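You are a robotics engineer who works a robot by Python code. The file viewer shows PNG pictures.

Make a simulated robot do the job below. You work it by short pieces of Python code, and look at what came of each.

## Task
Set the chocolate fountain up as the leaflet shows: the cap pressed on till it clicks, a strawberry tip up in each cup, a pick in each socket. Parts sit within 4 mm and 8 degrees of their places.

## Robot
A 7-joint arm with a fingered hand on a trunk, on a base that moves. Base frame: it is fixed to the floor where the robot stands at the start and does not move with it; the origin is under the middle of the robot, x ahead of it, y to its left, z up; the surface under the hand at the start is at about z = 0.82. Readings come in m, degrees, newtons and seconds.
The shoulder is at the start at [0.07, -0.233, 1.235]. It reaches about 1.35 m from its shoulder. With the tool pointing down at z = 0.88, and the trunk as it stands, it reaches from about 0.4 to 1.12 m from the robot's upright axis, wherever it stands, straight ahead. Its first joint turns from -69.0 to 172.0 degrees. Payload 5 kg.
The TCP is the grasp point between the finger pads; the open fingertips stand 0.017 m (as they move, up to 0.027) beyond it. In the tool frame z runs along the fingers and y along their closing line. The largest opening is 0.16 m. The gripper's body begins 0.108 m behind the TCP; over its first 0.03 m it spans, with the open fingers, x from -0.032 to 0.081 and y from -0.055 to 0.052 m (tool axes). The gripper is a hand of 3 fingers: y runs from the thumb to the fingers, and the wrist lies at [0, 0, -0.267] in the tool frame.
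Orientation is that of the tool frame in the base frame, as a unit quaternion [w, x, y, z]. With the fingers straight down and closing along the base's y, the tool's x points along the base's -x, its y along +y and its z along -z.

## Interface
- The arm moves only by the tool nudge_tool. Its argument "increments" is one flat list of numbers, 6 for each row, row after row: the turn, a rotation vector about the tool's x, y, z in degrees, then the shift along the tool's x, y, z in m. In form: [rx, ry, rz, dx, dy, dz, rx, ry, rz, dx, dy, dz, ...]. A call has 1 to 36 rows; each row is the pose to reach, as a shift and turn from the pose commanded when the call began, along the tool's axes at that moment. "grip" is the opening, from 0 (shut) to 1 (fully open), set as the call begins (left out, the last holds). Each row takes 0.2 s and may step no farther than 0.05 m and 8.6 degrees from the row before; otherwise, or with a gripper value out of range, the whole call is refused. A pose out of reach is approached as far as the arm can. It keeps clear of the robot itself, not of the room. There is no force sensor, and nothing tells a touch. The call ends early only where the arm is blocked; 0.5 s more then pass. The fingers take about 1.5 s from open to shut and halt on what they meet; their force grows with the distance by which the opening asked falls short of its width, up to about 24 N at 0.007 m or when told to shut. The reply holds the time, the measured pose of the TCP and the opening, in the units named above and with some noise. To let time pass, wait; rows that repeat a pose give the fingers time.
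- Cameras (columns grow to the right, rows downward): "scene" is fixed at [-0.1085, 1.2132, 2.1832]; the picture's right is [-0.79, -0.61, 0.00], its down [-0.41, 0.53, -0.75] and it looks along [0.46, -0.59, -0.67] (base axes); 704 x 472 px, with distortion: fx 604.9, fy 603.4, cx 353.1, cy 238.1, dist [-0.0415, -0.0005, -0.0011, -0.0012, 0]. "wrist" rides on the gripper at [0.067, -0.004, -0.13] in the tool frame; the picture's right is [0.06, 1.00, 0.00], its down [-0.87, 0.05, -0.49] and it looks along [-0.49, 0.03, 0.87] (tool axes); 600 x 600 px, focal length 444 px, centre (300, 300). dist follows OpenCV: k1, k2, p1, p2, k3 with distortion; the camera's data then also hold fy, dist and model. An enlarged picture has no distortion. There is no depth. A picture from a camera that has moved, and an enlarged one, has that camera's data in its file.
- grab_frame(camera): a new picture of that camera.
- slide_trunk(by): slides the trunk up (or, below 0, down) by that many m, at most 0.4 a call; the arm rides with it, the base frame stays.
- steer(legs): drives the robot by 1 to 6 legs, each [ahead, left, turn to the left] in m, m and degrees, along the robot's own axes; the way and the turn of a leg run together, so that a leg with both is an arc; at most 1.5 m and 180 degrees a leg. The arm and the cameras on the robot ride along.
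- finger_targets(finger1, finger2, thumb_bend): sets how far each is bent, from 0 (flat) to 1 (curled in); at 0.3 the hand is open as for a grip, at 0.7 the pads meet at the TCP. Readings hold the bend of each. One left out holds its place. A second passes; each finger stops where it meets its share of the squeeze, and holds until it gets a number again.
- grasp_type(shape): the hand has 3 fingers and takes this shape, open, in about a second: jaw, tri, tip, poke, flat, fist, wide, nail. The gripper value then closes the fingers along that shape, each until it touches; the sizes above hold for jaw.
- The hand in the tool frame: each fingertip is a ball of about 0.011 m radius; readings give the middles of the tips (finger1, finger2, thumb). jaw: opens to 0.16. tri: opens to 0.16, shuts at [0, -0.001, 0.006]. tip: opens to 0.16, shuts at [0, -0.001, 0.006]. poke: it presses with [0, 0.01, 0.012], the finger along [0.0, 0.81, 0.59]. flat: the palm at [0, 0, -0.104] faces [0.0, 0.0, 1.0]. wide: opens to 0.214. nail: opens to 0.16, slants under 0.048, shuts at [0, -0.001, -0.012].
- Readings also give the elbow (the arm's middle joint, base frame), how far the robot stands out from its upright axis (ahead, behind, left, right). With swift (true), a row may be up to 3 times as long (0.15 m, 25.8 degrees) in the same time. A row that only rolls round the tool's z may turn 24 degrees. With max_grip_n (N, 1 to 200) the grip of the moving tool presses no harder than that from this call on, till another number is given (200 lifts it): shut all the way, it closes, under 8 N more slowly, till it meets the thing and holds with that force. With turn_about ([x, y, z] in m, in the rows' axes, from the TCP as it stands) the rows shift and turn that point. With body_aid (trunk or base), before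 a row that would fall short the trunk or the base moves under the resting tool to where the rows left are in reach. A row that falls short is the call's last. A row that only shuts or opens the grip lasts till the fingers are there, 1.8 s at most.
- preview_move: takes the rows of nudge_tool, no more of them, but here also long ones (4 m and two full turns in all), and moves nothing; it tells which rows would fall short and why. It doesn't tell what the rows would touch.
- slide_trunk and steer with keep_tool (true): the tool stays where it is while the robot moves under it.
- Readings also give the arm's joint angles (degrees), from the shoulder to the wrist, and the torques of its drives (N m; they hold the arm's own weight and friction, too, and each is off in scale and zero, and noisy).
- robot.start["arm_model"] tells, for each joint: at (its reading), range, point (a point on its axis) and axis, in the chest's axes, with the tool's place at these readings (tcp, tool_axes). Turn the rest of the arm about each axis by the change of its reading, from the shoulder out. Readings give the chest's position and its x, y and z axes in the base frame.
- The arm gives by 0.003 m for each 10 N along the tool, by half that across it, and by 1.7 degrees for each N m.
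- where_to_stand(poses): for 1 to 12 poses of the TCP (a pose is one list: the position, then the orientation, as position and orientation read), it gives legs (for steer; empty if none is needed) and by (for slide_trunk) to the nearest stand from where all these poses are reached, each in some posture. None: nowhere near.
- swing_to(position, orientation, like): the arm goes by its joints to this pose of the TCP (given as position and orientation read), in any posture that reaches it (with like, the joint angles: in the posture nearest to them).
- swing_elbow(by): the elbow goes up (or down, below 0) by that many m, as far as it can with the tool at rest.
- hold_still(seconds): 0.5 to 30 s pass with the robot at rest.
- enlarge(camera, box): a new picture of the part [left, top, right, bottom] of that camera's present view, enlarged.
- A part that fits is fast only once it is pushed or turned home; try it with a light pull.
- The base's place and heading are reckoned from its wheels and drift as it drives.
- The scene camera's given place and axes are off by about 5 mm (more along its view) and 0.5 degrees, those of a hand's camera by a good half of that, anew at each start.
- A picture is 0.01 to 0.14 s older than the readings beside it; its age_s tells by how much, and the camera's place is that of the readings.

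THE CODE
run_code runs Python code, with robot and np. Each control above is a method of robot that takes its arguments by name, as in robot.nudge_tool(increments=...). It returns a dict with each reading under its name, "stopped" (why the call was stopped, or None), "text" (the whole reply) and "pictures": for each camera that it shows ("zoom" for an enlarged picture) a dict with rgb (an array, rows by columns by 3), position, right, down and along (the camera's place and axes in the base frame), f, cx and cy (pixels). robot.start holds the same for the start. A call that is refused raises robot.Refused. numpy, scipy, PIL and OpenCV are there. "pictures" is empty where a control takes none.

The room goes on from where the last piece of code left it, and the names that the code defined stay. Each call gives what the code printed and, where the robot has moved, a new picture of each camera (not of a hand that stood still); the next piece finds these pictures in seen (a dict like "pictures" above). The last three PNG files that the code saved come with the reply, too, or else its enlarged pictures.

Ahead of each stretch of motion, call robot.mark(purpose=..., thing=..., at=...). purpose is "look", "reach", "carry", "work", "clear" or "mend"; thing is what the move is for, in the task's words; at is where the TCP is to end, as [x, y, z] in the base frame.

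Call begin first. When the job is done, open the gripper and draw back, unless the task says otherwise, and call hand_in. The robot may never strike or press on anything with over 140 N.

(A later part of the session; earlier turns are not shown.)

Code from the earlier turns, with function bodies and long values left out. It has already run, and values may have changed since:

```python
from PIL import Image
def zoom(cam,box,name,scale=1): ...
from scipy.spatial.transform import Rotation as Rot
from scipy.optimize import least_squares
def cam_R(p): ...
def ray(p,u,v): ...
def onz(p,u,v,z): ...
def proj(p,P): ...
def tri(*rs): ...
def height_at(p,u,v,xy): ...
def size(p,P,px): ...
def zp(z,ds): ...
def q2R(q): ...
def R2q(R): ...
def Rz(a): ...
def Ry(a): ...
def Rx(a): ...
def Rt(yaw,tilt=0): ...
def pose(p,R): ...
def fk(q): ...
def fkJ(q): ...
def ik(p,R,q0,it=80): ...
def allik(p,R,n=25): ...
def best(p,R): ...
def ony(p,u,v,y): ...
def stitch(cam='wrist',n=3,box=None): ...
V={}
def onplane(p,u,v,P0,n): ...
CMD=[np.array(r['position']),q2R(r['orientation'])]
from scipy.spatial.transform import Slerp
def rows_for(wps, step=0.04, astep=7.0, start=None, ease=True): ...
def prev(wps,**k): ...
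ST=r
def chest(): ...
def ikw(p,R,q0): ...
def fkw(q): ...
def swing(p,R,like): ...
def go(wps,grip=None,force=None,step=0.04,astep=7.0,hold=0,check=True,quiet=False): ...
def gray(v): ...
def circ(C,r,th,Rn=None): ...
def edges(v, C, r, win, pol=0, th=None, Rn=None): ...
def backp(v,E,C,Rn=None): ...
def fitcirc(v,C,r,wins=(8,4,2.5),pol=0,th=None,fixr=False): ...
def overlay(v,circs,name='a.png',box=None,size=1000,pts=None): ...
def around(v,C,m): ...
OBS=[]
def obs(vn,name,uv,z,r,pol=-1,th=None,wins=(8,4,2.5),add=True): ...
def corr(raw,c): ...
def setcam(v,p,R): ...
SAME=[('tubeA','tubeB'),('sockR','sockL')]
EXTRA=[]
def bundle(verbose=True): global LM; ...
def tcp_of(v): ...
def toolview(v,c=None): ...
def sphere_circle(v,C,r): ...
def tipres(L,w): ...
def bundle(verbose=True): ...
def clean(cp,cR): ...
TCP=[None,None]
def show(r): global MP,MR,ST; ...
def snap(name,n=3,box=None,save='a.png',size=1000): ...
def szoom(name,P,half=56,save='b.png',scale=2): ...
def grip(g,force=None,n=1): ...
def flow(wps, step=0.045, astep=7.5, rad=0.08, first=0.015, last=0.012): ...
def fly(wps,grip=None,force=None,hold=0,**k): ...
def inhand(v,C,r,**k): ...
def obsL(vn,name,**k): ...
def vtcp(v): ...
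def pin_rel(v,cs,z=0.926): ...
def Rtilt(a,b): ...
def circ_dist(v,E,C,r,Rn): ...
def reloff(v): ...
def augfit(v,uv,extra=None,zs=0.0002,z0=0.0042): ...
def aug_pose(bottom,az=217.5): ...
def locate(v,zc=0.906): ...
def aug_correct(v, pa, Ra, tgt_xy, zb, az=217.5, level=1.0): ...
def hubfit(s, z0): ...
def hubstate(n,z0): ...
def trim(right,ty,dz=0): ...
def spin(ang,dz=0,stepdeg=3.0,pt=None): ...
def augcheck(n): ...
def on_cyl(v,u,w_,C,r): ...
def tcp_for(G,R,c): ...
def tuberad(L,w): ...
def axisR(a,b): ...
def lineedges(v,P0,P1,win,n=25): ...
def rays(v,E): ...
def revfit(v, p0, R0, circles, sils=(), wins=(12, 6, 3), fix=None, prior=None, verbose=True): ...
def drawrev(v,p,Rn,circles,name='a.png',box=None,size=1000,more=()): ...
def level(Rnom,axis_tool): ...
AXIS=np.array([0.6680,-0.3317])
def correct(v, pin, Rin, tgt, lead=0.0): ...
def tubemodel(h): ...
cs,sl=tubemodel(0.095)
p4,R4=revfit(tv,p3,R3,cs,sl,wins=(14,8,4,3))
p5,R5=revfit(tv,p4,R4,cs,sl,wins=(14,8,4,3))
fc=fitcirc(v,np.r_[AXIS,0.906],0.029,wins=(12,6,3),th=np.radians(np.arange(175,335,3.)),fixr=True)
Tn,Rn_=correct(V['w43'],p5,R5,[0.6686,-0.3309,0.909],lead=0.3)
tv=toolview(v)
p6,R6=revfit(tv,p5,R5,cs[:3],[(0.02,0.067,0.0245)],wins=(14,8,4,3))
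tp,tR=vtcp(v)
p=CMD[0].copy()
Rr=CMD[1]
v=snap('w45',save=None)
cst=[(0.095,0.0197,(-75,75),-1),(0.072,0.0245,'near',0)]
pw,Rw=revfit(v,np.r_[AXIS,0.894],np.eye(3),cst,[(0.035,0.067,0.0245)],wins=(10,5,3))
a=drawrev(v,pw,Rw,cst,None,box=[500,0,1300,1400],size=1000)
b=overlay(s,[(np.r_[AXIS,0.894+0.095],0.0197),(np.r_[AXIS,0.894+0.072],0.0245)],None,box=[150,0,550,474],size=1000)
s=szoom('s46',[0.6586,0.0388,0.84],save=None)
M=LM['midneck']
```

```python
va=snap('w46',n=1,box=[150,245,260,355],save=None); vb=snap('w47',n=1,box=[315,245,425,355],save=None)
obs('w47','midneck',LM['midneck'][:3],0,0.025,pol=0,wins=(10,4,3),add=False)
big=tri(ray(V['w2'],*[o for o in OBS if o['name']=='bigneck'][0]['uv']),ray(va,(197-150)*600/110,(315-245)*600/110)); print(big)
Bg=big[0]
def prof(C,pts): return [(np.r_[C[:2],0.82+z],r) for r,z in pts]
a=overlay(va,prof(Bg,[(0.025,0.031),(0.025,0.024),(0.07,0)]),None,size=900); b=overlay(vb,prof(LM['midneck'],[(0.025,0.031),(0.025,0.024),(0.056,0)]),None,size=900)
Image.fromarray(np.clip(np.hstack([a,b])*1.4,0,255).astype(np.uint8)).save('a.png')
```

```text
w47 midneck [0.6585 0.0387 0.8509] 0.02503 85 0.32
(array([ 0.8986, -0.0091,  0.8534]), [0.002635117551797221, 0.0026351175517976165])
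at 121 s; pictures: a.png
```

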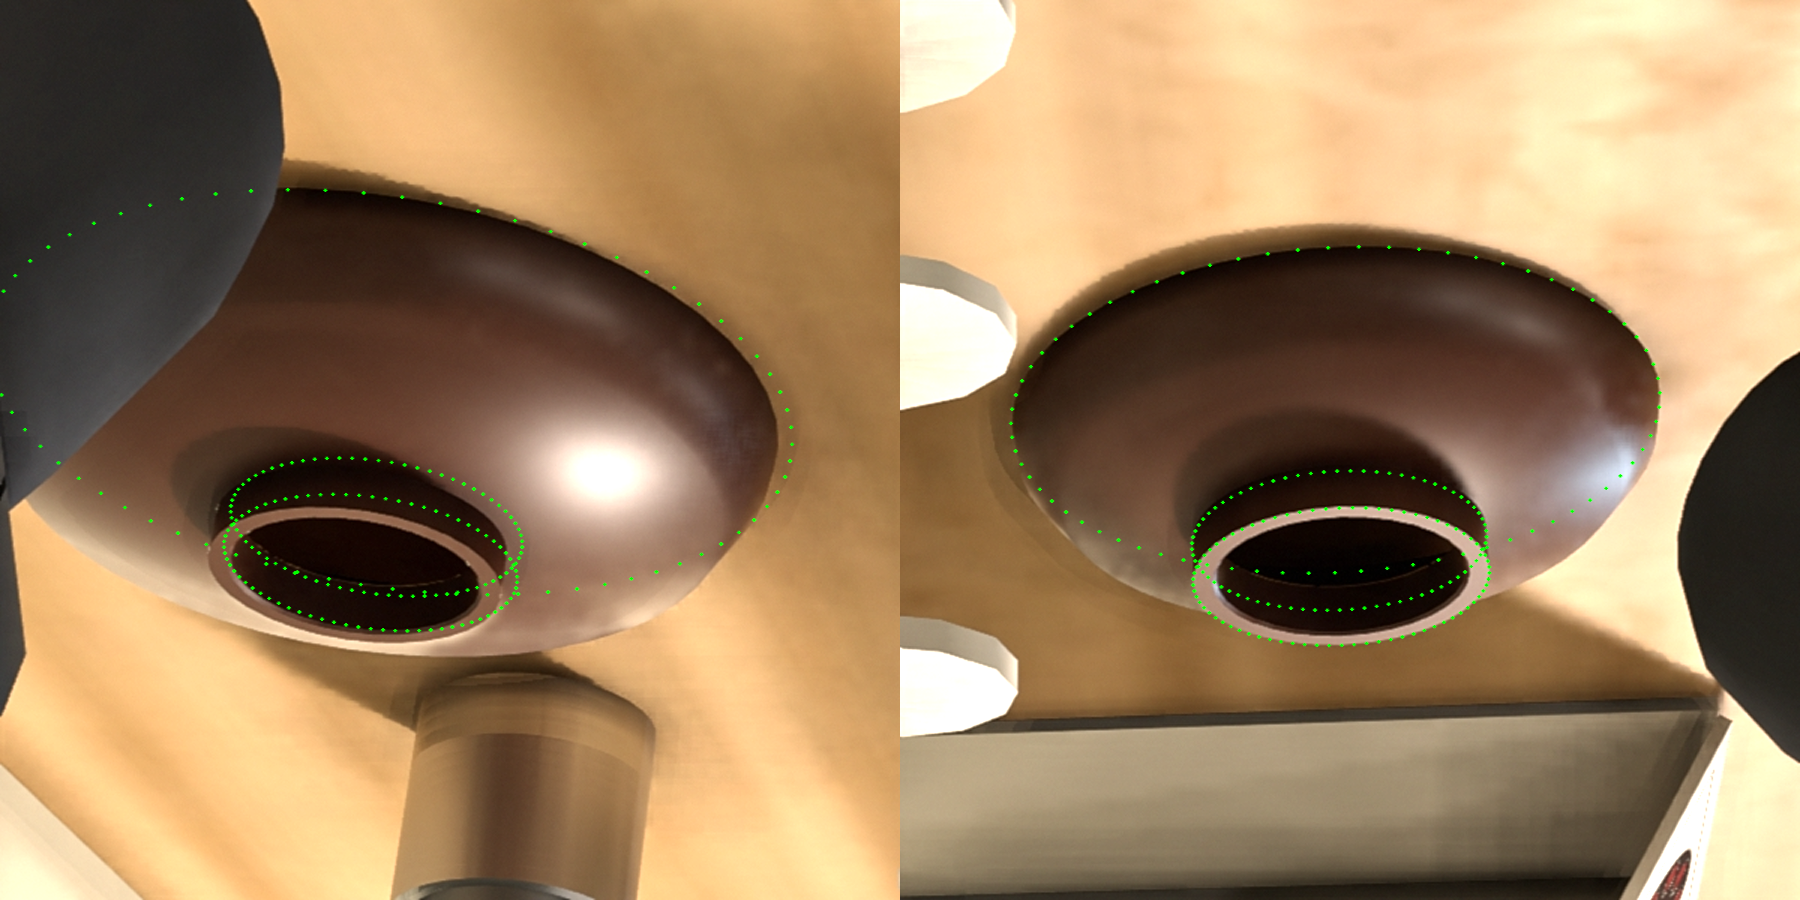

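```python
obs('w46','bigneck',(358*2/3,574*2/3),0.854,0.025,pol=0,wins=(4,3),th=np.radians(np.arange(130,350,3.)))
LM['bigneck']=np.array([0.901,-0.009,0.854,0.025]); SAME.append(('bigneck','nothing'))
def neckrad(L,w): return [(L['bigneck'][3]-L['midneck'][3])/0.00005]
EXTRA.append(neckrad)
bundle(verbose=False); print(LM['bigneck'],LM['midneck'])
def envelope(v,C,pts):
    rr=np.arange(0.026,0.072,0.002); env=np.full(len(rr),9.)
    for u,w_ in pts:
        o,d=ray(v,u,w_); t=np.linspace(0.3,0.8,4000); P=o+t[:,None]*d; r=np.linalg.norm(P[:,:2]-C[:2],axis=1); k=r.argmin()
        z=np.interp(rr,r[k:],P[k:,2],left=9); env=np.minimum(env,z)
    return np.c_[rr*1e3,(env-C[2])*1e3].round(1)
ptsA=np.array([(60,530),(120,578),(200,618),(300,646),(420,657),(520,653),(600,636),(660,612),(700,585),(745,530),(772,475)])*2/3
ptsB=(np.array([(1030,495),(1060,535),(1100,575),(1150,598),(1195,608),(1495,595),(1550,570),(1600,535),(1640,480)])-[900,0])*2/3
print(envelope(V['w46'],LM['bigneck'],ptsA).T); print(envelope(V['w47'],LM['midneck'],ptsB).T)
Bg=LM['bigneck']
a=overlay(V['w46'],[(Bg[:3],0.025),(Bg[:3]-[0,0,0.007],0.025),(np.r_[Bg[:2],0.82],0.068)],None,size=900); Image.fromarray(np.clip(a*1.6,0,255).astype(np.uint8)).save('a.png')
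```

```text
w46 bigneck [ 0.9005 -0.0104  0.854 ] 0.02483 72 0.31
[ 0.9013 -0.0097  0.8536  0.0249] [0.6585 0.0387 0.851  0.0249]
[[ 26.   28.   30.   32.   34.   36.   38.   40.   42.   44.   46.   48.   50.   52.   54.   56.   58.   60.   62.   64.   66.   68.   70. ]
 [  2.6   1.5   0.4  -0.6  -1.7  -2.7  -3.7  -4.7  -5.7  -6.7  -7.8  -8.7  -9.7 -10.7 -11.7 -12.7 -13.7 -15.5 -17.2 -18.8 -21.  -26.6 -33.7]]
[[ 26.   28.   30.   32.   34.   36.   38.   40.   42.   44.   46.   48.   50.   52.   54.   56.   58.   60.   62.   64.   66.   68.   70. ]
 [  1.1  -1.7  -3.8  -5.6  -7.1  -8.6 -10.  -11.4 -12.7 -14.  -15.2 -16.5 -17.7 -20.3 -23.3 -27.1 -30.1 -32.7 -34.9 -37.  -38.9 -40.7 -42.5]]
at 121 s; pictures: a.png
```

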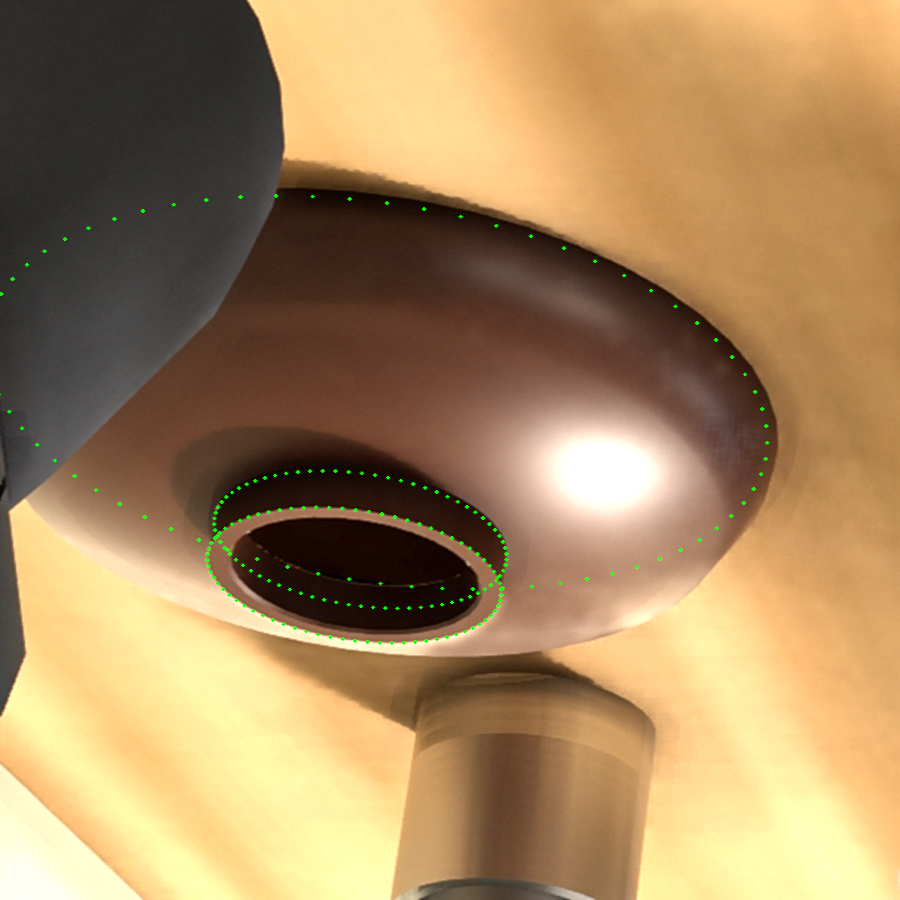

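```python
U=np.array([0.015,0.0665,0.0017]); U/=np.linalg.norm(U)
c_=np.cross(U,[0,1,0]); RU=Rot.from_rotvec(c_/np.linalg.norm(c_)*np.arcsin(np.linalg.norm(c_))).as_matrix(); print(RU@U)
CP=np.array([0.0079,-0.0007,0.0054])
def Rpin(yaw,tilt=36): return Rt(yaw,tilt)@RU
robot.mark(purpose='reach',thing='large tier',at=[0.90,-0.01,0.86])
R=Rpin(30); Gp=Bg[:3]+[0,0,0.002]; Tg=Gp-R@CP
fly([([0.72,-0.43,1.10],Rt(74,32)),([0.86,-0.30,1.08],Rt(70,34)),(Tg+[0,-0.02,0.10],R),(Tg+[0,0,0.045],R)],grip=0.47,hold=1)
v=snap('w48',save=None)
f=obs('w48','bigneck',Bg[:3],0,0.0249,pol=0,wins=(10,5,3))
a=overlay(v,[(f['C'],f['r'])],None,box=[200,0,1600,1100],size=1300); Image.fromarray(np.clip(a*1.4,0,255).astype(np.uint8)).save('a.png')
```

```text
[0. 1. 0.]
t 124.3 stopped None tcp [ 0.9037 -0.0093  0.9088] err mm [-0.9 -0.1 -0.8] (read [ 0.8  1.3 -2.1] ) rot [ 0.01  0.27 -0.23] w 0.0758 bend [0.51, 0.51, 0.51] 
   q [62.1, 60.5, -89.1, 104.3, -31.8, -19.8, 9.5] tq [30.34, 17.38, 23.21, 6.22, 2.61, -0.05, 0.18] tips [[0.0149, 0.0487, 0.0065], [-0.0156, 0.0482, 0.0056], [0.0005, -0.0507, 0.0054]]
w48 bigneck [ 0.9007 -0.0102  0.8536] 0.02511 77 0.34
at 124 s; pictures: scene, wrist, a.png
```

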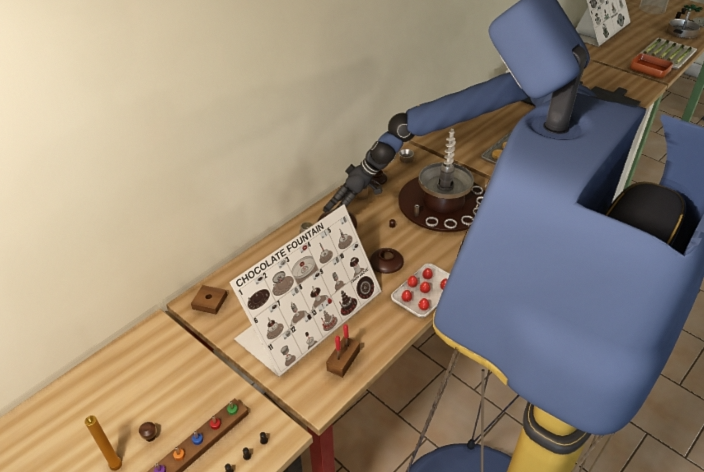

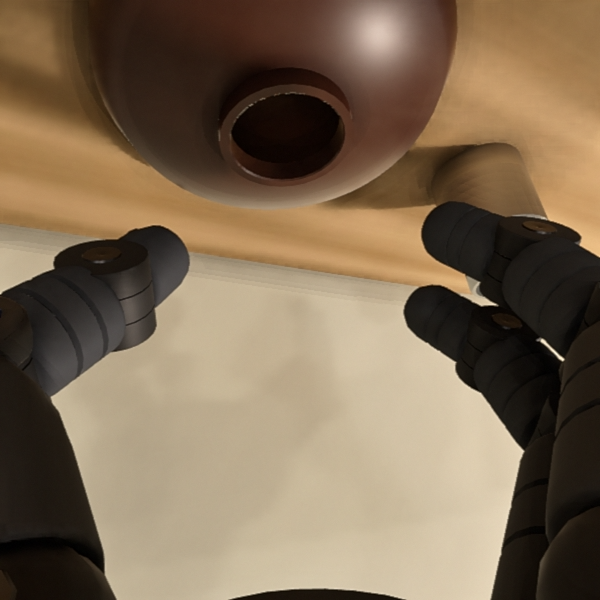

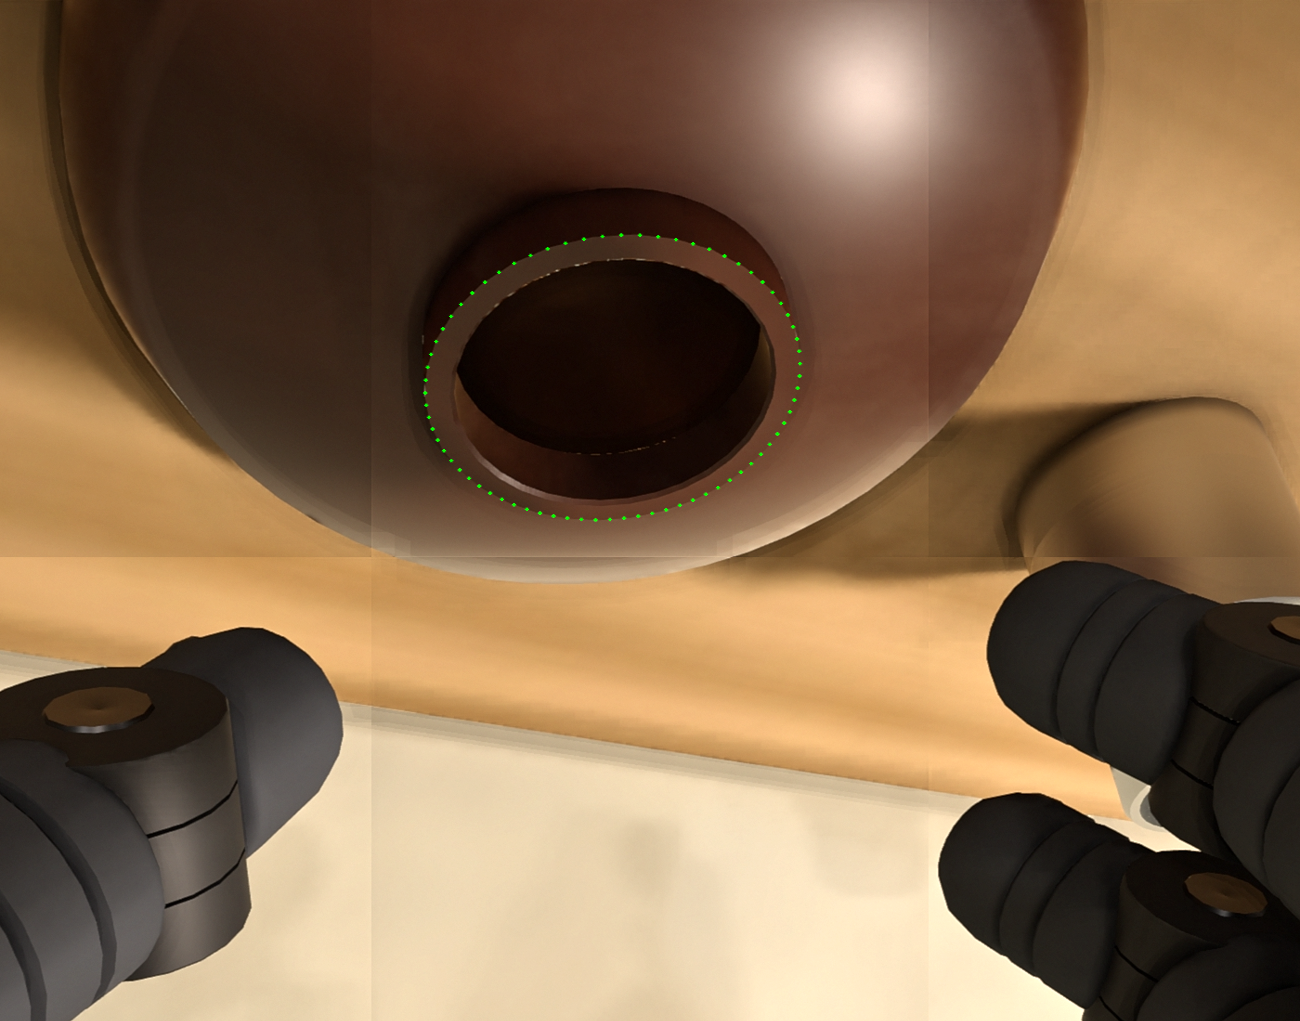

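```python
def clearance():
    P,R_,pts=fkw(np.array(ST['joint angles'])); e,w=pts[3],pts[5]; t=np.linspace(0,1,50)[:,None]; Q=e+t*(w-e)
    top=np.r_[AXIS,1.13]; d=np.linalg.norm(Q-np.c_[np.tile(AXIS,(50,1)),np.minimum(Q[:,2],1.13)],axis=1); print('elbow',e.round(2),'forearm axis to tower',d.min().round(3))
clearance()
v=V['w48']; tv=toolview(v); tp,tR=vtcp(v)
TIER=[(0,0.025,'all',0),(-0.007,0.025,(-70,70),0)]
pn,Rn0=revfit(tv,tR.T@(f['C']-tp),tR.T,TIER,wins=(6,3),prior=[1,1,1,0.001,0.001]); pw=tp+tR@pn; print('neck top',pw)
for nm,z,r,th in (('foot',-0.007,0.025,(140,280)),('inner top',0,0.0215,(-60,120)),('bore bottom',-0.010,0.021,(-30,90))):
    x=np.array([z,r])
    for w_ in (10,4):
        E=edges(v,pw+[0,0,x[0]],x[1],w_,0,np.radians(np.arange(*th,3.))); x=least_squares(lambda x:circ_dist(v,E,pw+[0,0,x[0]],x[1],None),x,x_scale=.001,loss='cauchy',diff_step=1e-3).x
    print(nm,x)
off=reloff(v); Tg=pw+[0,0,0.0018]-R@CP-off
go([(Tg+[0,0,0.012],R,0.02),(Tg,R,0.006)],hold=1); clearance()
v=snap('w49',save=None); tv=toolview(v); tp,tR=vtcp(v)
pn,Rn0=revfit(tv,CP-R.T@[0,0,0.0018],tR.T,TIER,wins=(20,10,5,3),prior=[1,1,1,0.001,0.001]); print('pinch centre minus neck top, in heading frame',Rz(-30)@tR@(CP-pn))
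a=drawrev(tv,pn,Rn0,TIER,None,box=[200,300,1600,1300],size=1300); Image.fromarray(np.clip(a*1.4,0,255).astype(np.uint8)).save('a.png')
```

```text
elbow [ 0.44 -0.41  1.35] forearm axis to tower 0.145
fit [ 0.034  -0.0081  0.042 ] axis [-0.5676  0.1509 -0.8094] inl 109 / 114 med 0.25
neck top [ 0.9001 -0.0104  0.8542]
foot [-0.008  0.025]
inner top [0.0001 0.0217]
bore bottom [-0.0097  0.0214]
t 125.3 stopped None tcp [ 0.9036 -0.0085  0.8667] err mm [-0.8  1.2  0.8] (read [-0.6  0.7  1.2] ) rot [-0.09  0.13 -0.05] w 0.0757 bend [0.51, 0.51, 0.51] 
   q [59.0, 58.9, -89.6, 101.2, -28.1, -19.7, 6.5] tq [28.51, 17.77, 20.88, 6.0, 2.09, -0.09, 0.27] tips [[0.0149, 0.0487, 0.0065], [-0.0156, 0.0482, 0.0056], [0.0005, -0.0507, 0.0054]]
elbow [ 0.45 -0.4   1.33] forearm axis to tower 0.128
fit [ 0.0079 -0.0012  0.0114] axis [-0.5954  0.1567 -0.788 ] inl 75 / 84 med 0.42
pinch centre minus neck top, in heading frame [-0.0034  0.0004  0.0049]
at 125 s; pictures: scene, wrist, a.png
```

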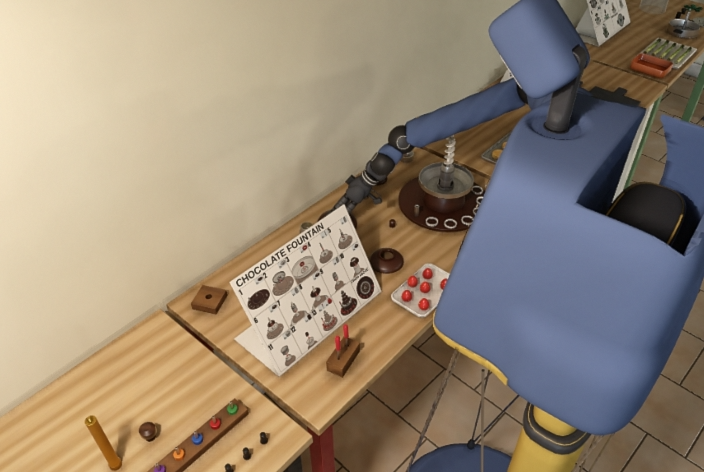

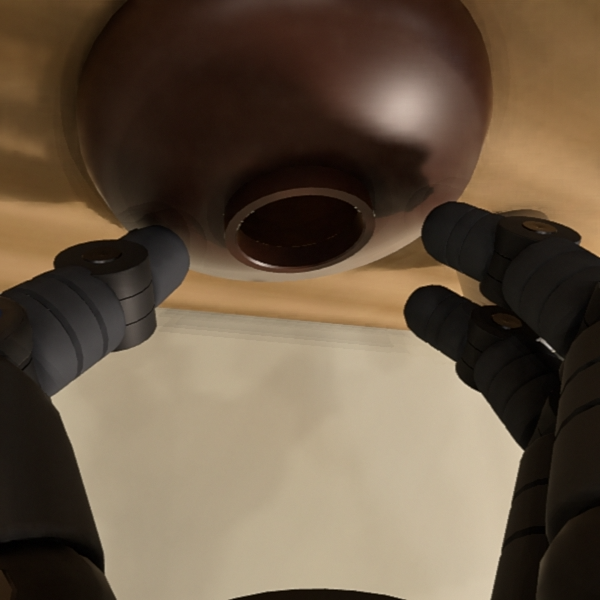

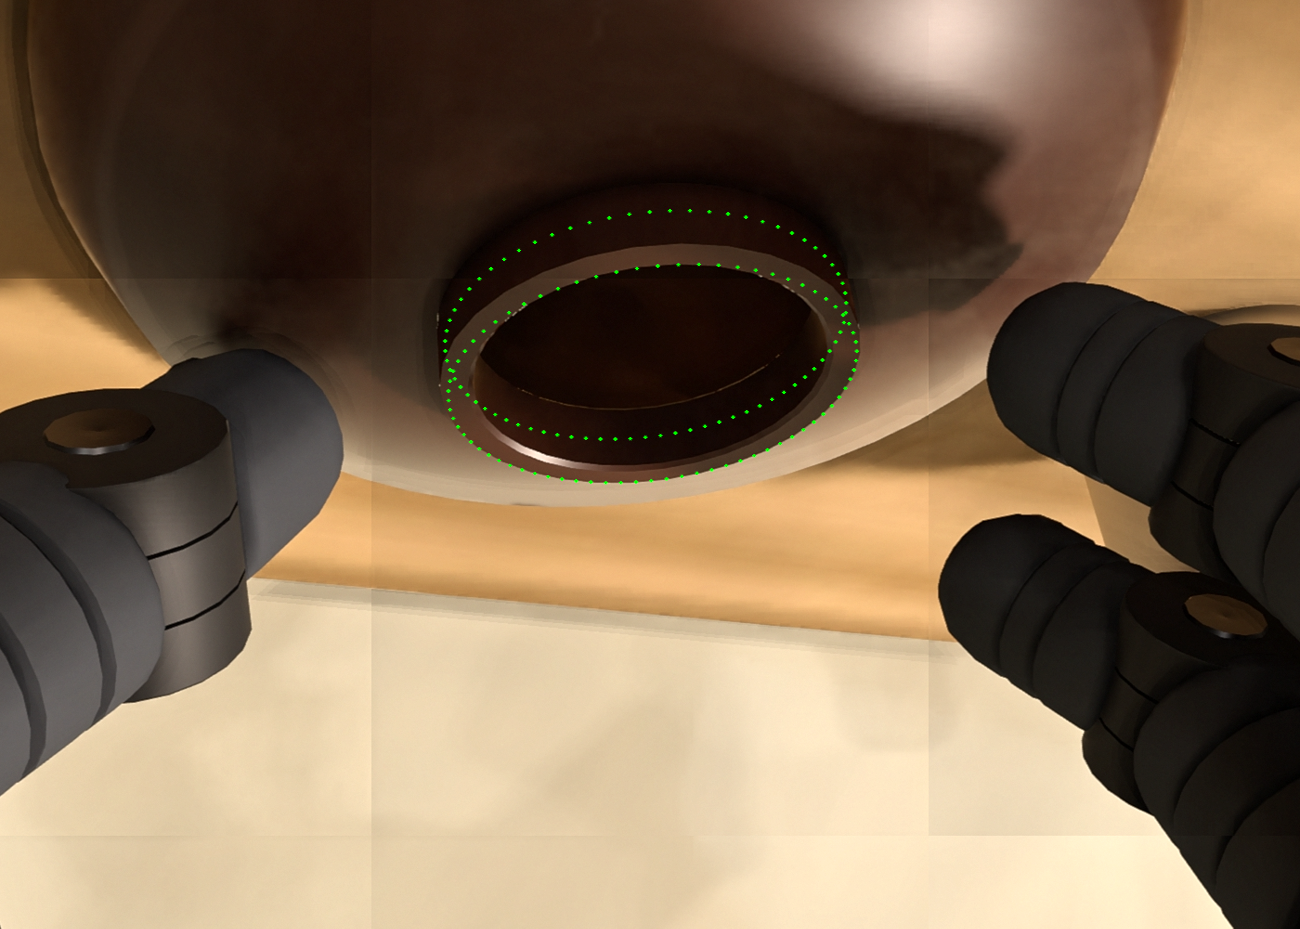

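```python
TIER=[(0,0.025,(-70,70),-1),(0,0.0217,(-70,70),1),(0,0.025,(110,250),0),(-0.008,0.025,(-70,70),0)]
pn,Rn0=revfit(tv,CP-R.T@[0,0,0.003],tR.T,TIER,wins=(22,10,5,3),prior=[1,1,1,0.0005,0.0005]); print('pinch centre minus neck top, in heading frame',Rz(-30)@tR@(CP-pn))
pn2,Rn2=revfit(tv,pn,tR.T,TIER,wins=(5,3)); print('free',Rz(-30)@tR@(CP-pn2),tR@Rn2[:,2])
print([Rz(-30)@tR@(np.array(t)-pn) for t in ST['fingertips']])
a=drawrev(tv,pn,Rn0,TIER,None,box=[200,300,1600,1300],size=1300); Image.fromarray(np.clip(a*1.4,0,255).astype(np.uint8)).save('a.png')
```

```text
fit [ 0.0103 -0.0016  0.008 ] axis [-0.5689  0.1487 -0.8088] inl 138 / 144 med 0.25
pinch centre minus neck top, in heading frame [0.0005 0.0003 0.0036]
fit [ 0.0102 -0.0016  0.0081] axis [-0.5682  0.1487 -0.8093] inl 134 / 140 med 0.25
free [0.0004 0.0003 0.0037] [-0.0009 -0.0004  1.    ]
[array([0.0037, 0.0501, 0.0061]), array([0.0273, 0.0428, 0.0241]), array([-0.0019, -0.0501,  0.0004])]
at 125 s; pictures: a.png
```

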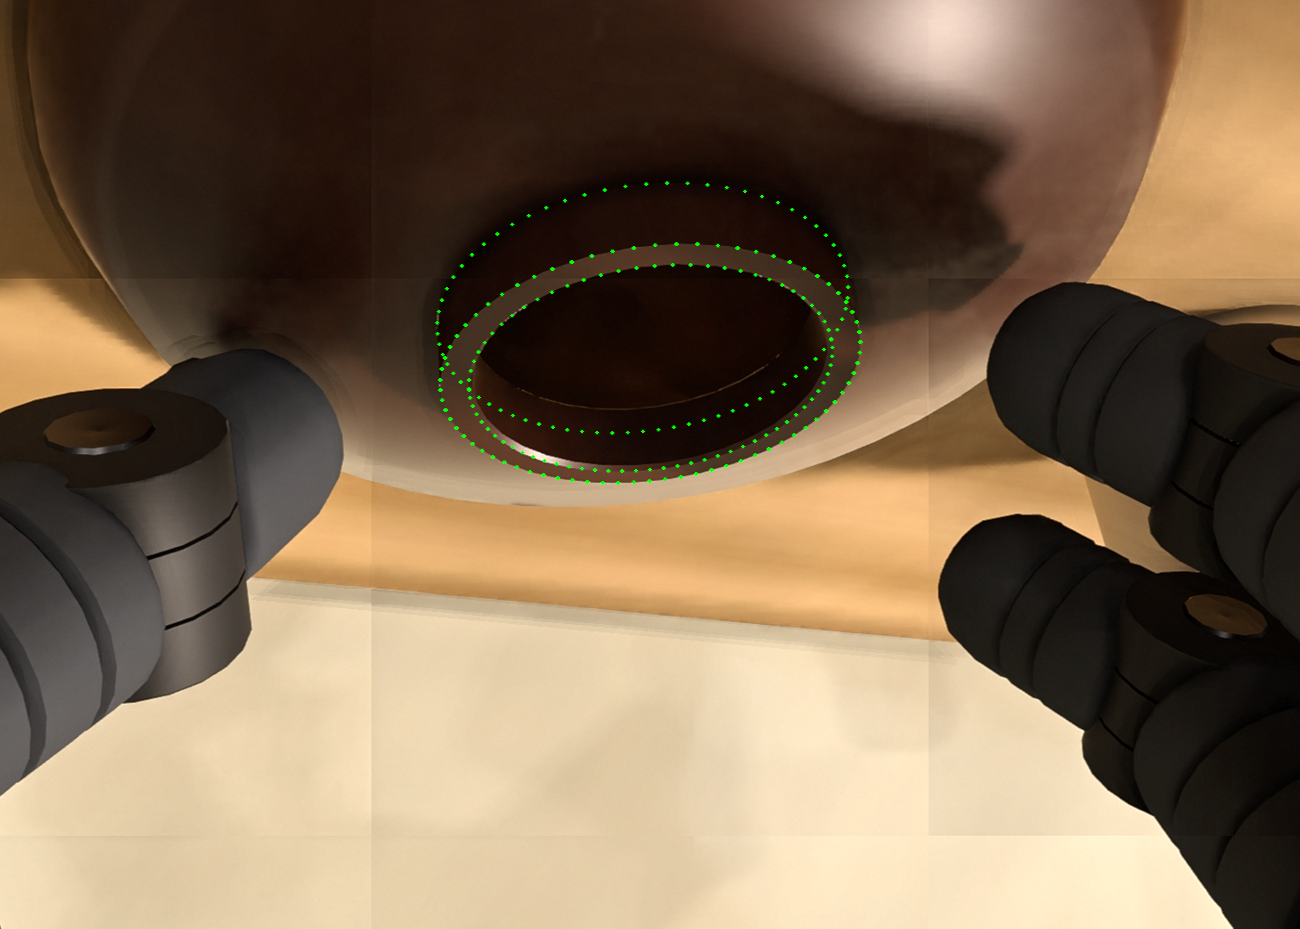

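```python
hd=Rz(30)@[1,0,0]
c=CMD[0]+CMD[1]@CP; R=Rot.from_rotvec(-hd*np.radians(1.5)).as_matrix()@CMD[1]
print('thumb rises',((R-CMD[1])@(np.array([0,-0.05,0.005])-CP))[2])
go([(c-R@CP-hd*0.0003+[0,0,0.0003],R)],force=12)
r=robot.finger_targets(finger1=0.62,thumb_bend=0.62); show(r)
def tierfit(name,p0,R0,wins=(18,10,5,3),**k):
    v=snap(name,save=None); tv=toolview(v); tp,tR=vtcp(v)
    p,Rn=revfit(tv,p0,R0,TIER,wins=wins,**k); print(' world',tp+tR@p,'axis',tR@Rn[:,2],'tilt',np.degrees(np.arccos((tR@Rn[:,2])[2])).round(2))
    a=drawrev(tv,p,Rn,TIER,None,box=[200,100,1600,1300],size=1100); Image.fromarray(np.clip(a*1.4,0,255).astype(np.uint8)).save('a.png'); return p,Rn
pn,Rn0=tierfit('w50',pn,Rn0)
print([Rz(-30)@TCP[1]@(np.array(t)-pn) for t in ST['fingertips']])
```

```text
thumb rises 0.0013051219274835043
t 125.8 stopped None tcp [ 0.9036 -0.009   0.8649] err mm [-0.4  0.7 -1.3] (read [-0.8  1.7  0.2] ) rot [-0.07  0.02 -0.12] w 0.0754 bend [0.51, 0.51, 0.51] 
   q [58.9, 58.9, -89.8, 101.9, -27.6, -21.5, 5.6] tq [30.16, 18.55, 22.92, 6.34, 2.58, -0.15, 0.22] tips [[0.0149, 0.0487, 0.0065], [-0.0156, 0.0482, 0.0056], [0.0001, -0.0493, 0.0051]]
t 127.1 stopped None tcp [ 0.9048 -0.0099  0.868 ] err mm [ 0.8 -0.3  1.8] (read [-0.  -1.1  0.7] ) rot [-0.03  0.09 -0.16] w 0.0515 bend [0.57, 0.51, 0.62] 
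   q [59.0, 59.0, -89.7, 101.9, -27.6, -21.3, 5.8] tq [26.58, 16.95, 19.05, 6.87, 1.4, 0.18, 0.19] tips [[0.0149, 0.035, 0.0069], [-0.0156, 0.0482, 0.0056], [0.0005, -0.0292, 0.0064]]
fit [0.011  0.0019 0.01  ] axis [-0.5754  0.1249 -0.8083] inl 128 / 135 med 0.25
 world [ 0.9006 -0.0075  0.8538] axis [-0.0002  0.0009  1.    ] tilt 0.06
[array([0.0005, 0.0331, 0.0044]), array([0.0261, 0.0397, 0.0246]), array([ 0.001 , -0.0326,  0.0051])]
at 127 s; pictures: scene, wrist, a.png
```

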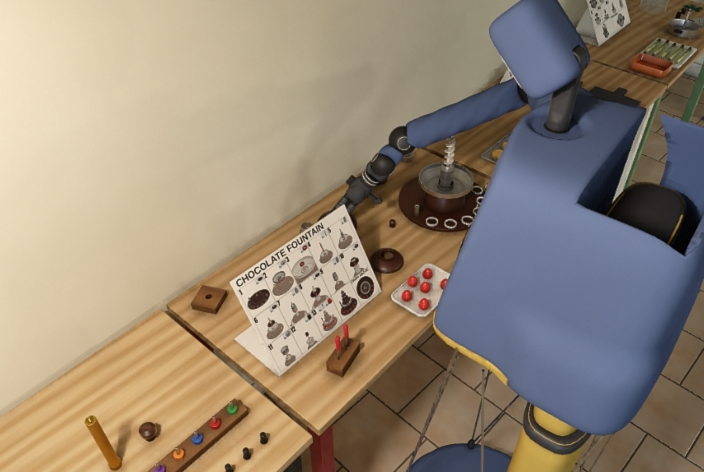

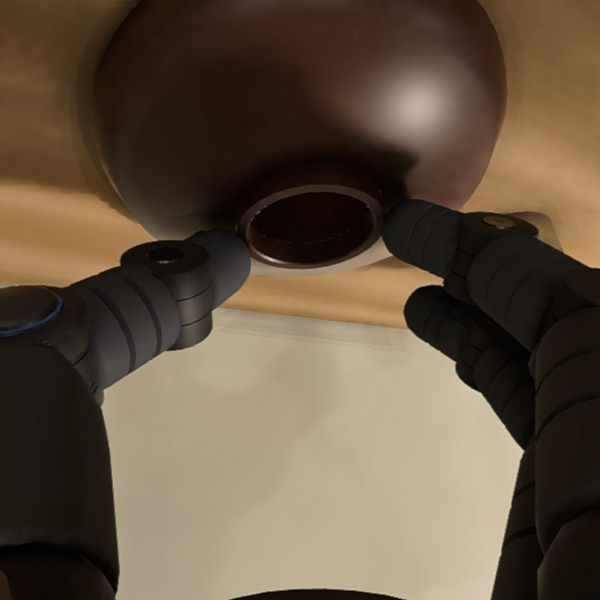

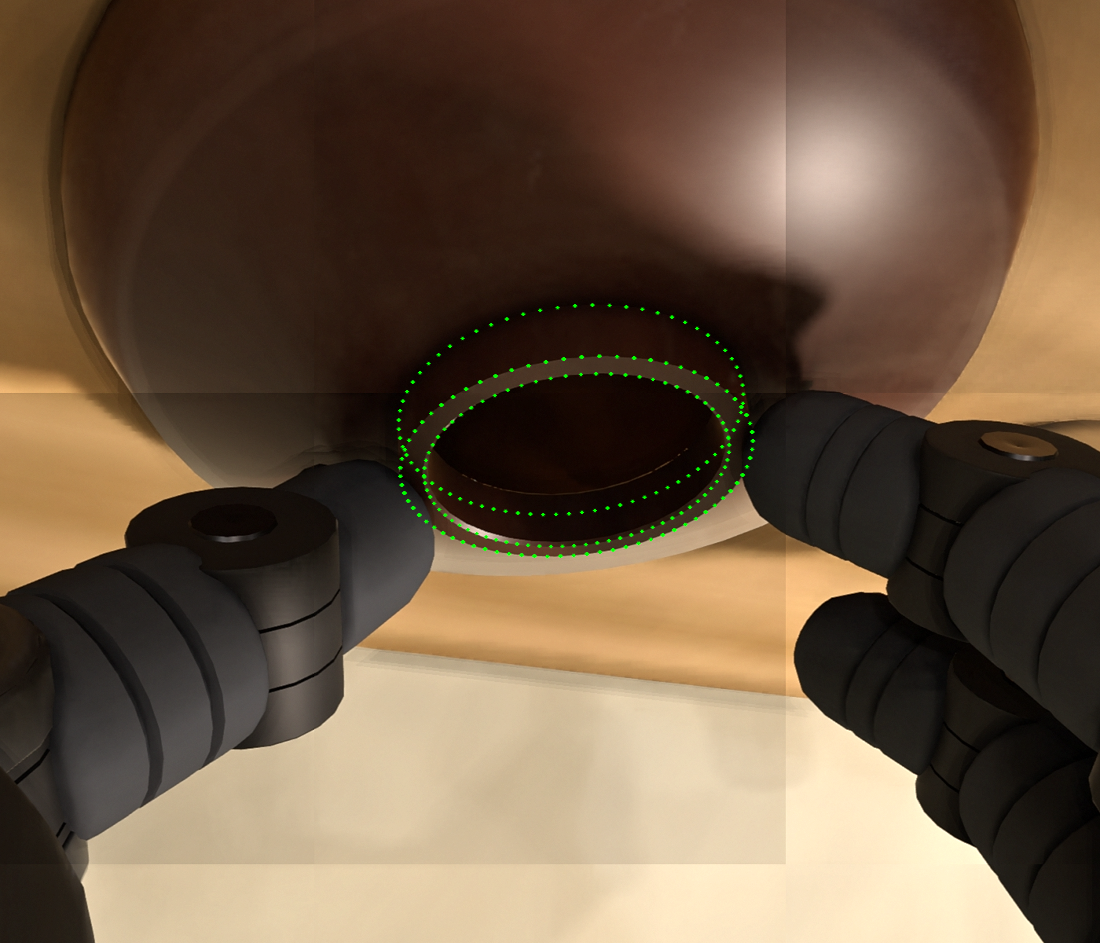

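```python
robot.mark(purpose='carry',thing='large tier',at=[0.672,-0.331,0.99])
p=CMD[0].copy()
go([(p+[0,0,0.010],R,0.0025)],hold=1)
pn,Rn0=tierfit('w51',pn,Rn0,wins=(25,12,6,3))
print([Rz(-30)@TCP[1]@(np.array(t)-pn) for t in ST['fingertips']])
```

```text
t 128.3 stopped None tcp [ 0.9049 -0.0085  0.8763] err mm [0.8 1.2 0.1] (read [ 1.1 -0.  -0.2] ) rot [-0.04  0.08 -0.03] w 0.0447 bend [0.61, 0.51, 0.61] 
   q [60.0, 59.3, -90.3, 102.5, -28.2, -21.5, 6.5] tq [30.7, 17.39, 22.29, 6.08, 2.45, -0.1, 0.24] tips [[0.0156, 0.0295, 0.0066], [-0.0156, 0.0482, 0.0056], [0.0, -0.0282, 0.0056]]
fit [0.0098 0.0028 0.0181] axis [-0.6279  0.1431 -0.765 ] inl 37 / 45 med 0.54
 world [ 0.9054 -0.0026  0.8564] axis [0.0566 0.0423 0.9975] tilt 4.05
[array([-0.007 ,  0.0273,  0.0093]), array([0.0202, 0.0392, 0.0304]), array([-0.0047, -0.0324,  0.0119])]
at 128 s; pictures: scene, wrist, a.png
```

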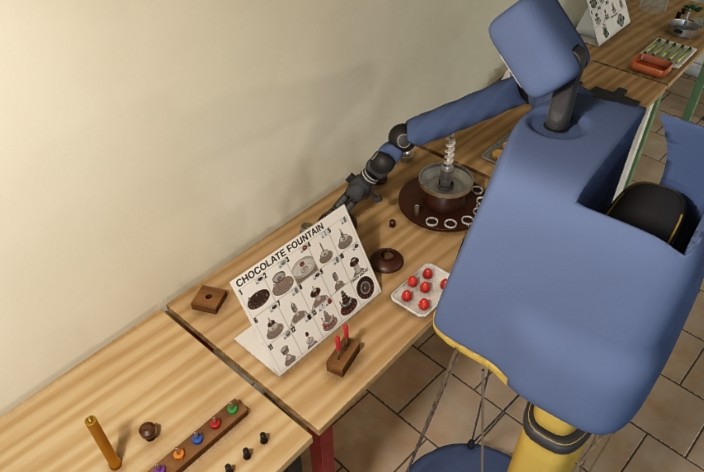

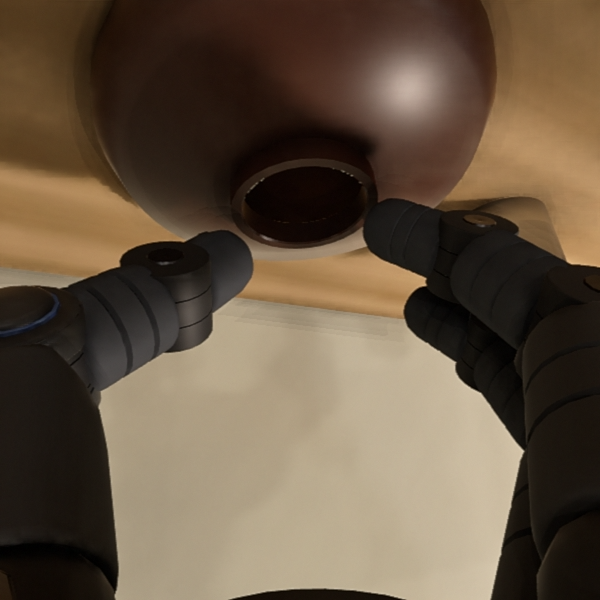

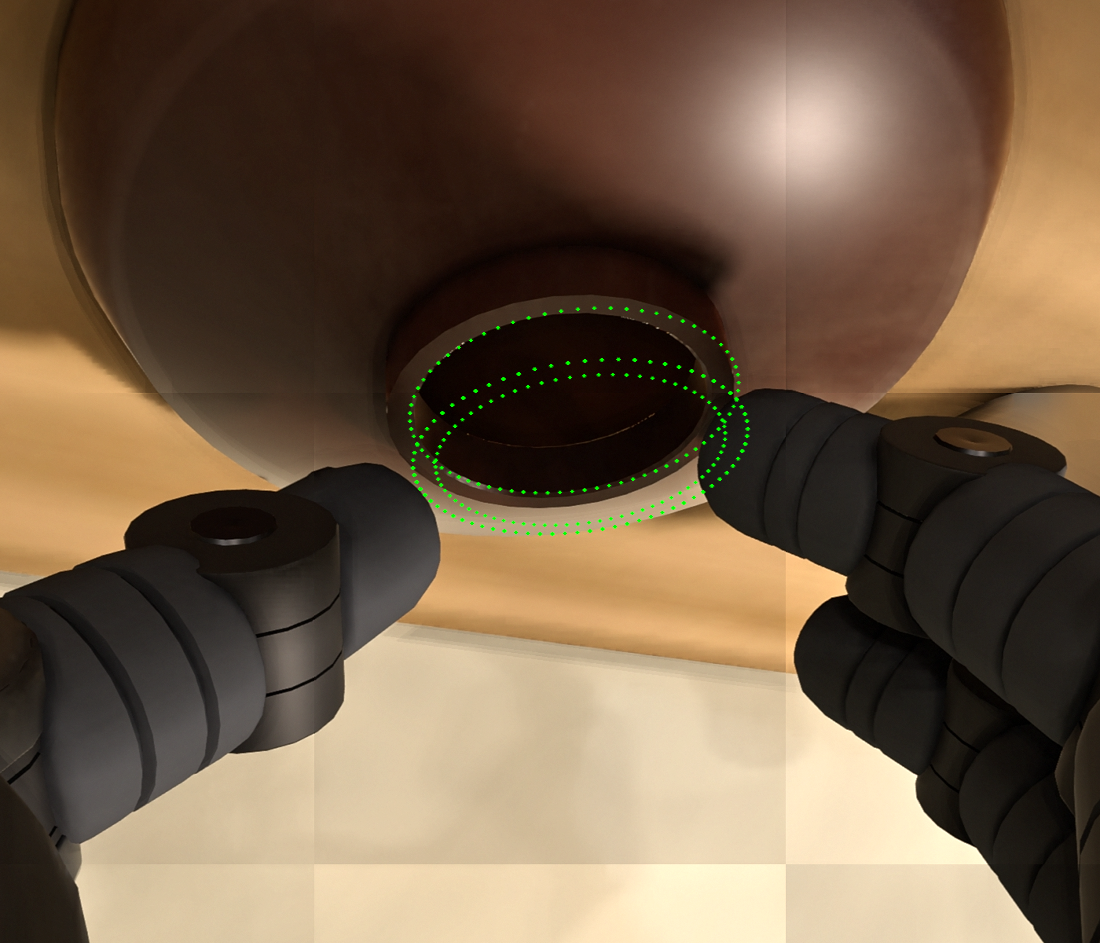

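```python
v=V['w51']; f=fitcirc(v,[0.9006,-0.0085,0.8538],0.025,wins=(20,8,4),pol=-1,th=np.radians(np.arange(140,280,3.)),fixr=True); print(f['C'],f['n'])
pw,_=revfit(v,f['C'],np.eye(3),TIER,wins=(6,3),prior=[1,1,1,0.0005,0.0005])
def force(tq0,tq1):
    c,Rc=chest(); P,R_,J,pts=fkJ(np.array(ST['joint angles'])); Jv=J[:3]
    return Rc@np.linalg.lstsq(Jv.T,-(np.array(tq1)-np.array(tq0)),rcond=None)[0]
print('force in the pinch',force([30.16,18.55,22.92,6.34,2.58,-0.15,0.22],[26.58,16.95,19.05,6.87,1.4,0.18,0.19]))
for y1,y2 in ((10,10),(10,40),(0,70)):
    Ra_=Rpin(y1,66); Rb_=Rpin(y2,66); g=pw+[0,0,0.001]
    print(y1,y2); prev([(g+[0,0,0.03]-Ra_@CP,Ra_),(g-Ra_@CP,Ra_),(g+[0,0,0.12]-Ra_@CP,Ra_),(np.array([0.80,-0.17,1.19])-Ra_@CP,Ra_),(np.r_[AXIS,1.18]-Rb_@CP,Rb_),(np.r_[AXIS,0.976]-Rb_@CP,Rb_)],step=0.05,astep=10)
    for P_,R_ in ((g,Ra_),(np.r_[AXIS,1.18],Rb_),(np.r_[AXIS,0.976],Rb_)):
        q,e,pts=ikw(P_-R_@CP,R_,ST['joint angles']); print('   ',q.round(),round(e,4),pts[3].round(2),pts[4].round(2),pts[5].round(2))
```

```text
[ 0.8998 -0.008   0.8538] 42
fit [ 0.9001 -0.0078  0.8534] axis [ 0. -0.  1.] inl 126 / 132 med 0.25
force in the pinch [ 1.3269 -1.5334  4.5111]
10 10
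24 every row is in reach
fingertips at the last pose, as now bent (base frame): [[0.662, -0.302, 0.975], [0.673, -0.288, 1.006], [0.674, -0.359, 0.977]]
    [ 16.  53. -56. 104.  18. -26. -24.] 0.0 [ 0.29 -0.37  1.15] [ 0.58 -0.11  0.98] [ 0.66 -0.06  0.97]
    [ 24. 114. -77. 127.  30.  -4.   7.] 0.0 [ 0.1  -0.47  1.68] [ 0.34 -0.41  1.33] [ 0.43 -0.38  1.3 ]
    [  4.  95. -71. 113.  42.  -4.  -2.] 0.0 [ 0.18 -0.5   1.51] [ 0.34 -0.41  1.13] [ 0.43 -0.38  1.09]
10 40
24 every row is in reach
fingertips at the last pose, as now bent (base frame): [[0.648, -0.308, 0.976], [0.651, -0.291, 1.006], [0.687, -0.353, 0.977]]
    [ 16.  53. -56. 104.  18. -26. -24.] 0.0 [ 0.29 -0.37  1.15] [ 0.58 -0.11  0.98] [ 0.66 -0.06  0.97]
    [ 29. 110. -73. 112.  18.  34.  -1.] 0.0 [ 0.1  -0.48  1.64] [ 0.4  -0.5   1.34] [ 0.48 -0.5   1.3 ]
    [  8.  94. -67.  99.  28.  32.  -7.] 0.0 [ 0.18 -0.5   1.51] [ 0.4  -0.5   1.14] [ 0.48 -0.5   1.09]
0 70
27 every row is in reach
fingertips at the last pose, as now bent (base frame): [[0.639, -0.321, 0.976], [0.632, -0.305, 1.006], [0.695, -0.34, 0.977]]
    [ 14.  48. -55. 105.  28. -36. -29.] 0.0 [ 0.29 -0.34  1.12] [ 0.57 -0.06  0.97] [ 0.65 -0.02  0.97]
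    [ 35.  99. -62.  95. -23.  65. -31.] 0.0 [ 0.15 -0.5   1.55] [ 0.53 -0.56  1.37] [ 0.59 -0.57  1.3 ]
    [ 21.  86. -59.  83. -22.  63. -44.] 0.0 [ 0.21 -0.5   1.44] [ 0.54 -0.56  1.18] [ 0.59 -0.57  1.09]
at 128 s; pictures: scene, wrist
```

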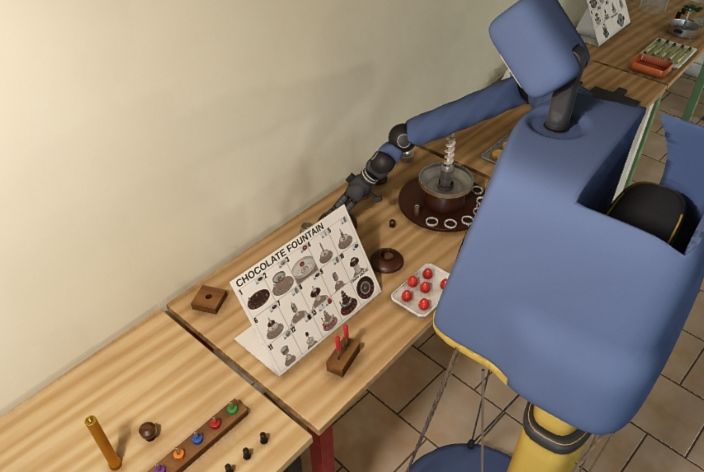

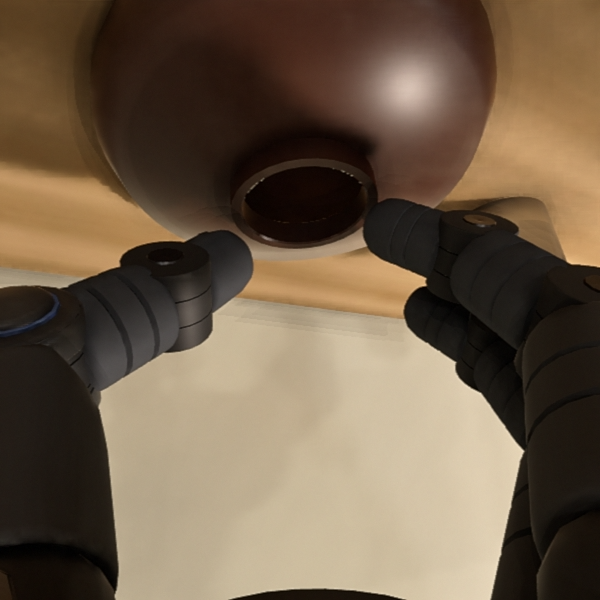

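```python
robot.mark(purpose='mend',thing='large tier',at=[0.90,-0.01,0.86])
R=Rpin(10,66); Gn=pw.copy(); off=np.array([0,0,0.0003])
w=[]
R_a=CMD[1]; sl_=Slerp([0,1],Rot.from_matrix([R_a,R]))
for s_,h in ((0.05,0.018),(0.25,0.02),(0.45,0.02),(0.65,0.018),(0.85,0.015),(1,0.012)):
    Rk=sl_([s_])[0].as_matrix(); w.append((Gn+[0,0,h]-Rk@CP-off,Rk,1.0))
go(w,grip=0.45,astep=8.5,hold=2); clearance()
v=snap('w52',save=None); tv=toolview(v); tp,tR=vtcp(v)
pn=tR.T@(Gn-tp)
a=drawrev(tv,pn,tR.T,TIER+[(-0.0335,0.069)],None,box=[100,0,1700,1300],size=1400); Image.fromarray(np.clip(a*1.3,0,255).astype(np.uint8)).save('a.png')
```

```text
t 130.1 stopped None tcp [ 0.8984 -0.0101  0.8746] err mm [-0.2 -0.8  0.1] (read [ 0.5 -0.2 -0.7] ) rot [ 0.01  0.31 -0.11] w 0.0714 bend [0.52, 0.52, 0.52] 
   q [41.3, 58.3, -91.7, 105.1, 30.2, -31.6, -12.7] tq [22.9, 25.07, 18.91, 9.38, 3.16, 0.43, 0.23] tips [[0.015, 0.0463, 0.0057], [-0.0148, 0.0463, 0.0057], [0.0, -0.0478, 0.0051]]
elbow [ 0.39 -0.4   1.25] forearm axis to tower 0.18
at 130 s; pictures: scene, wrist, a.png
```

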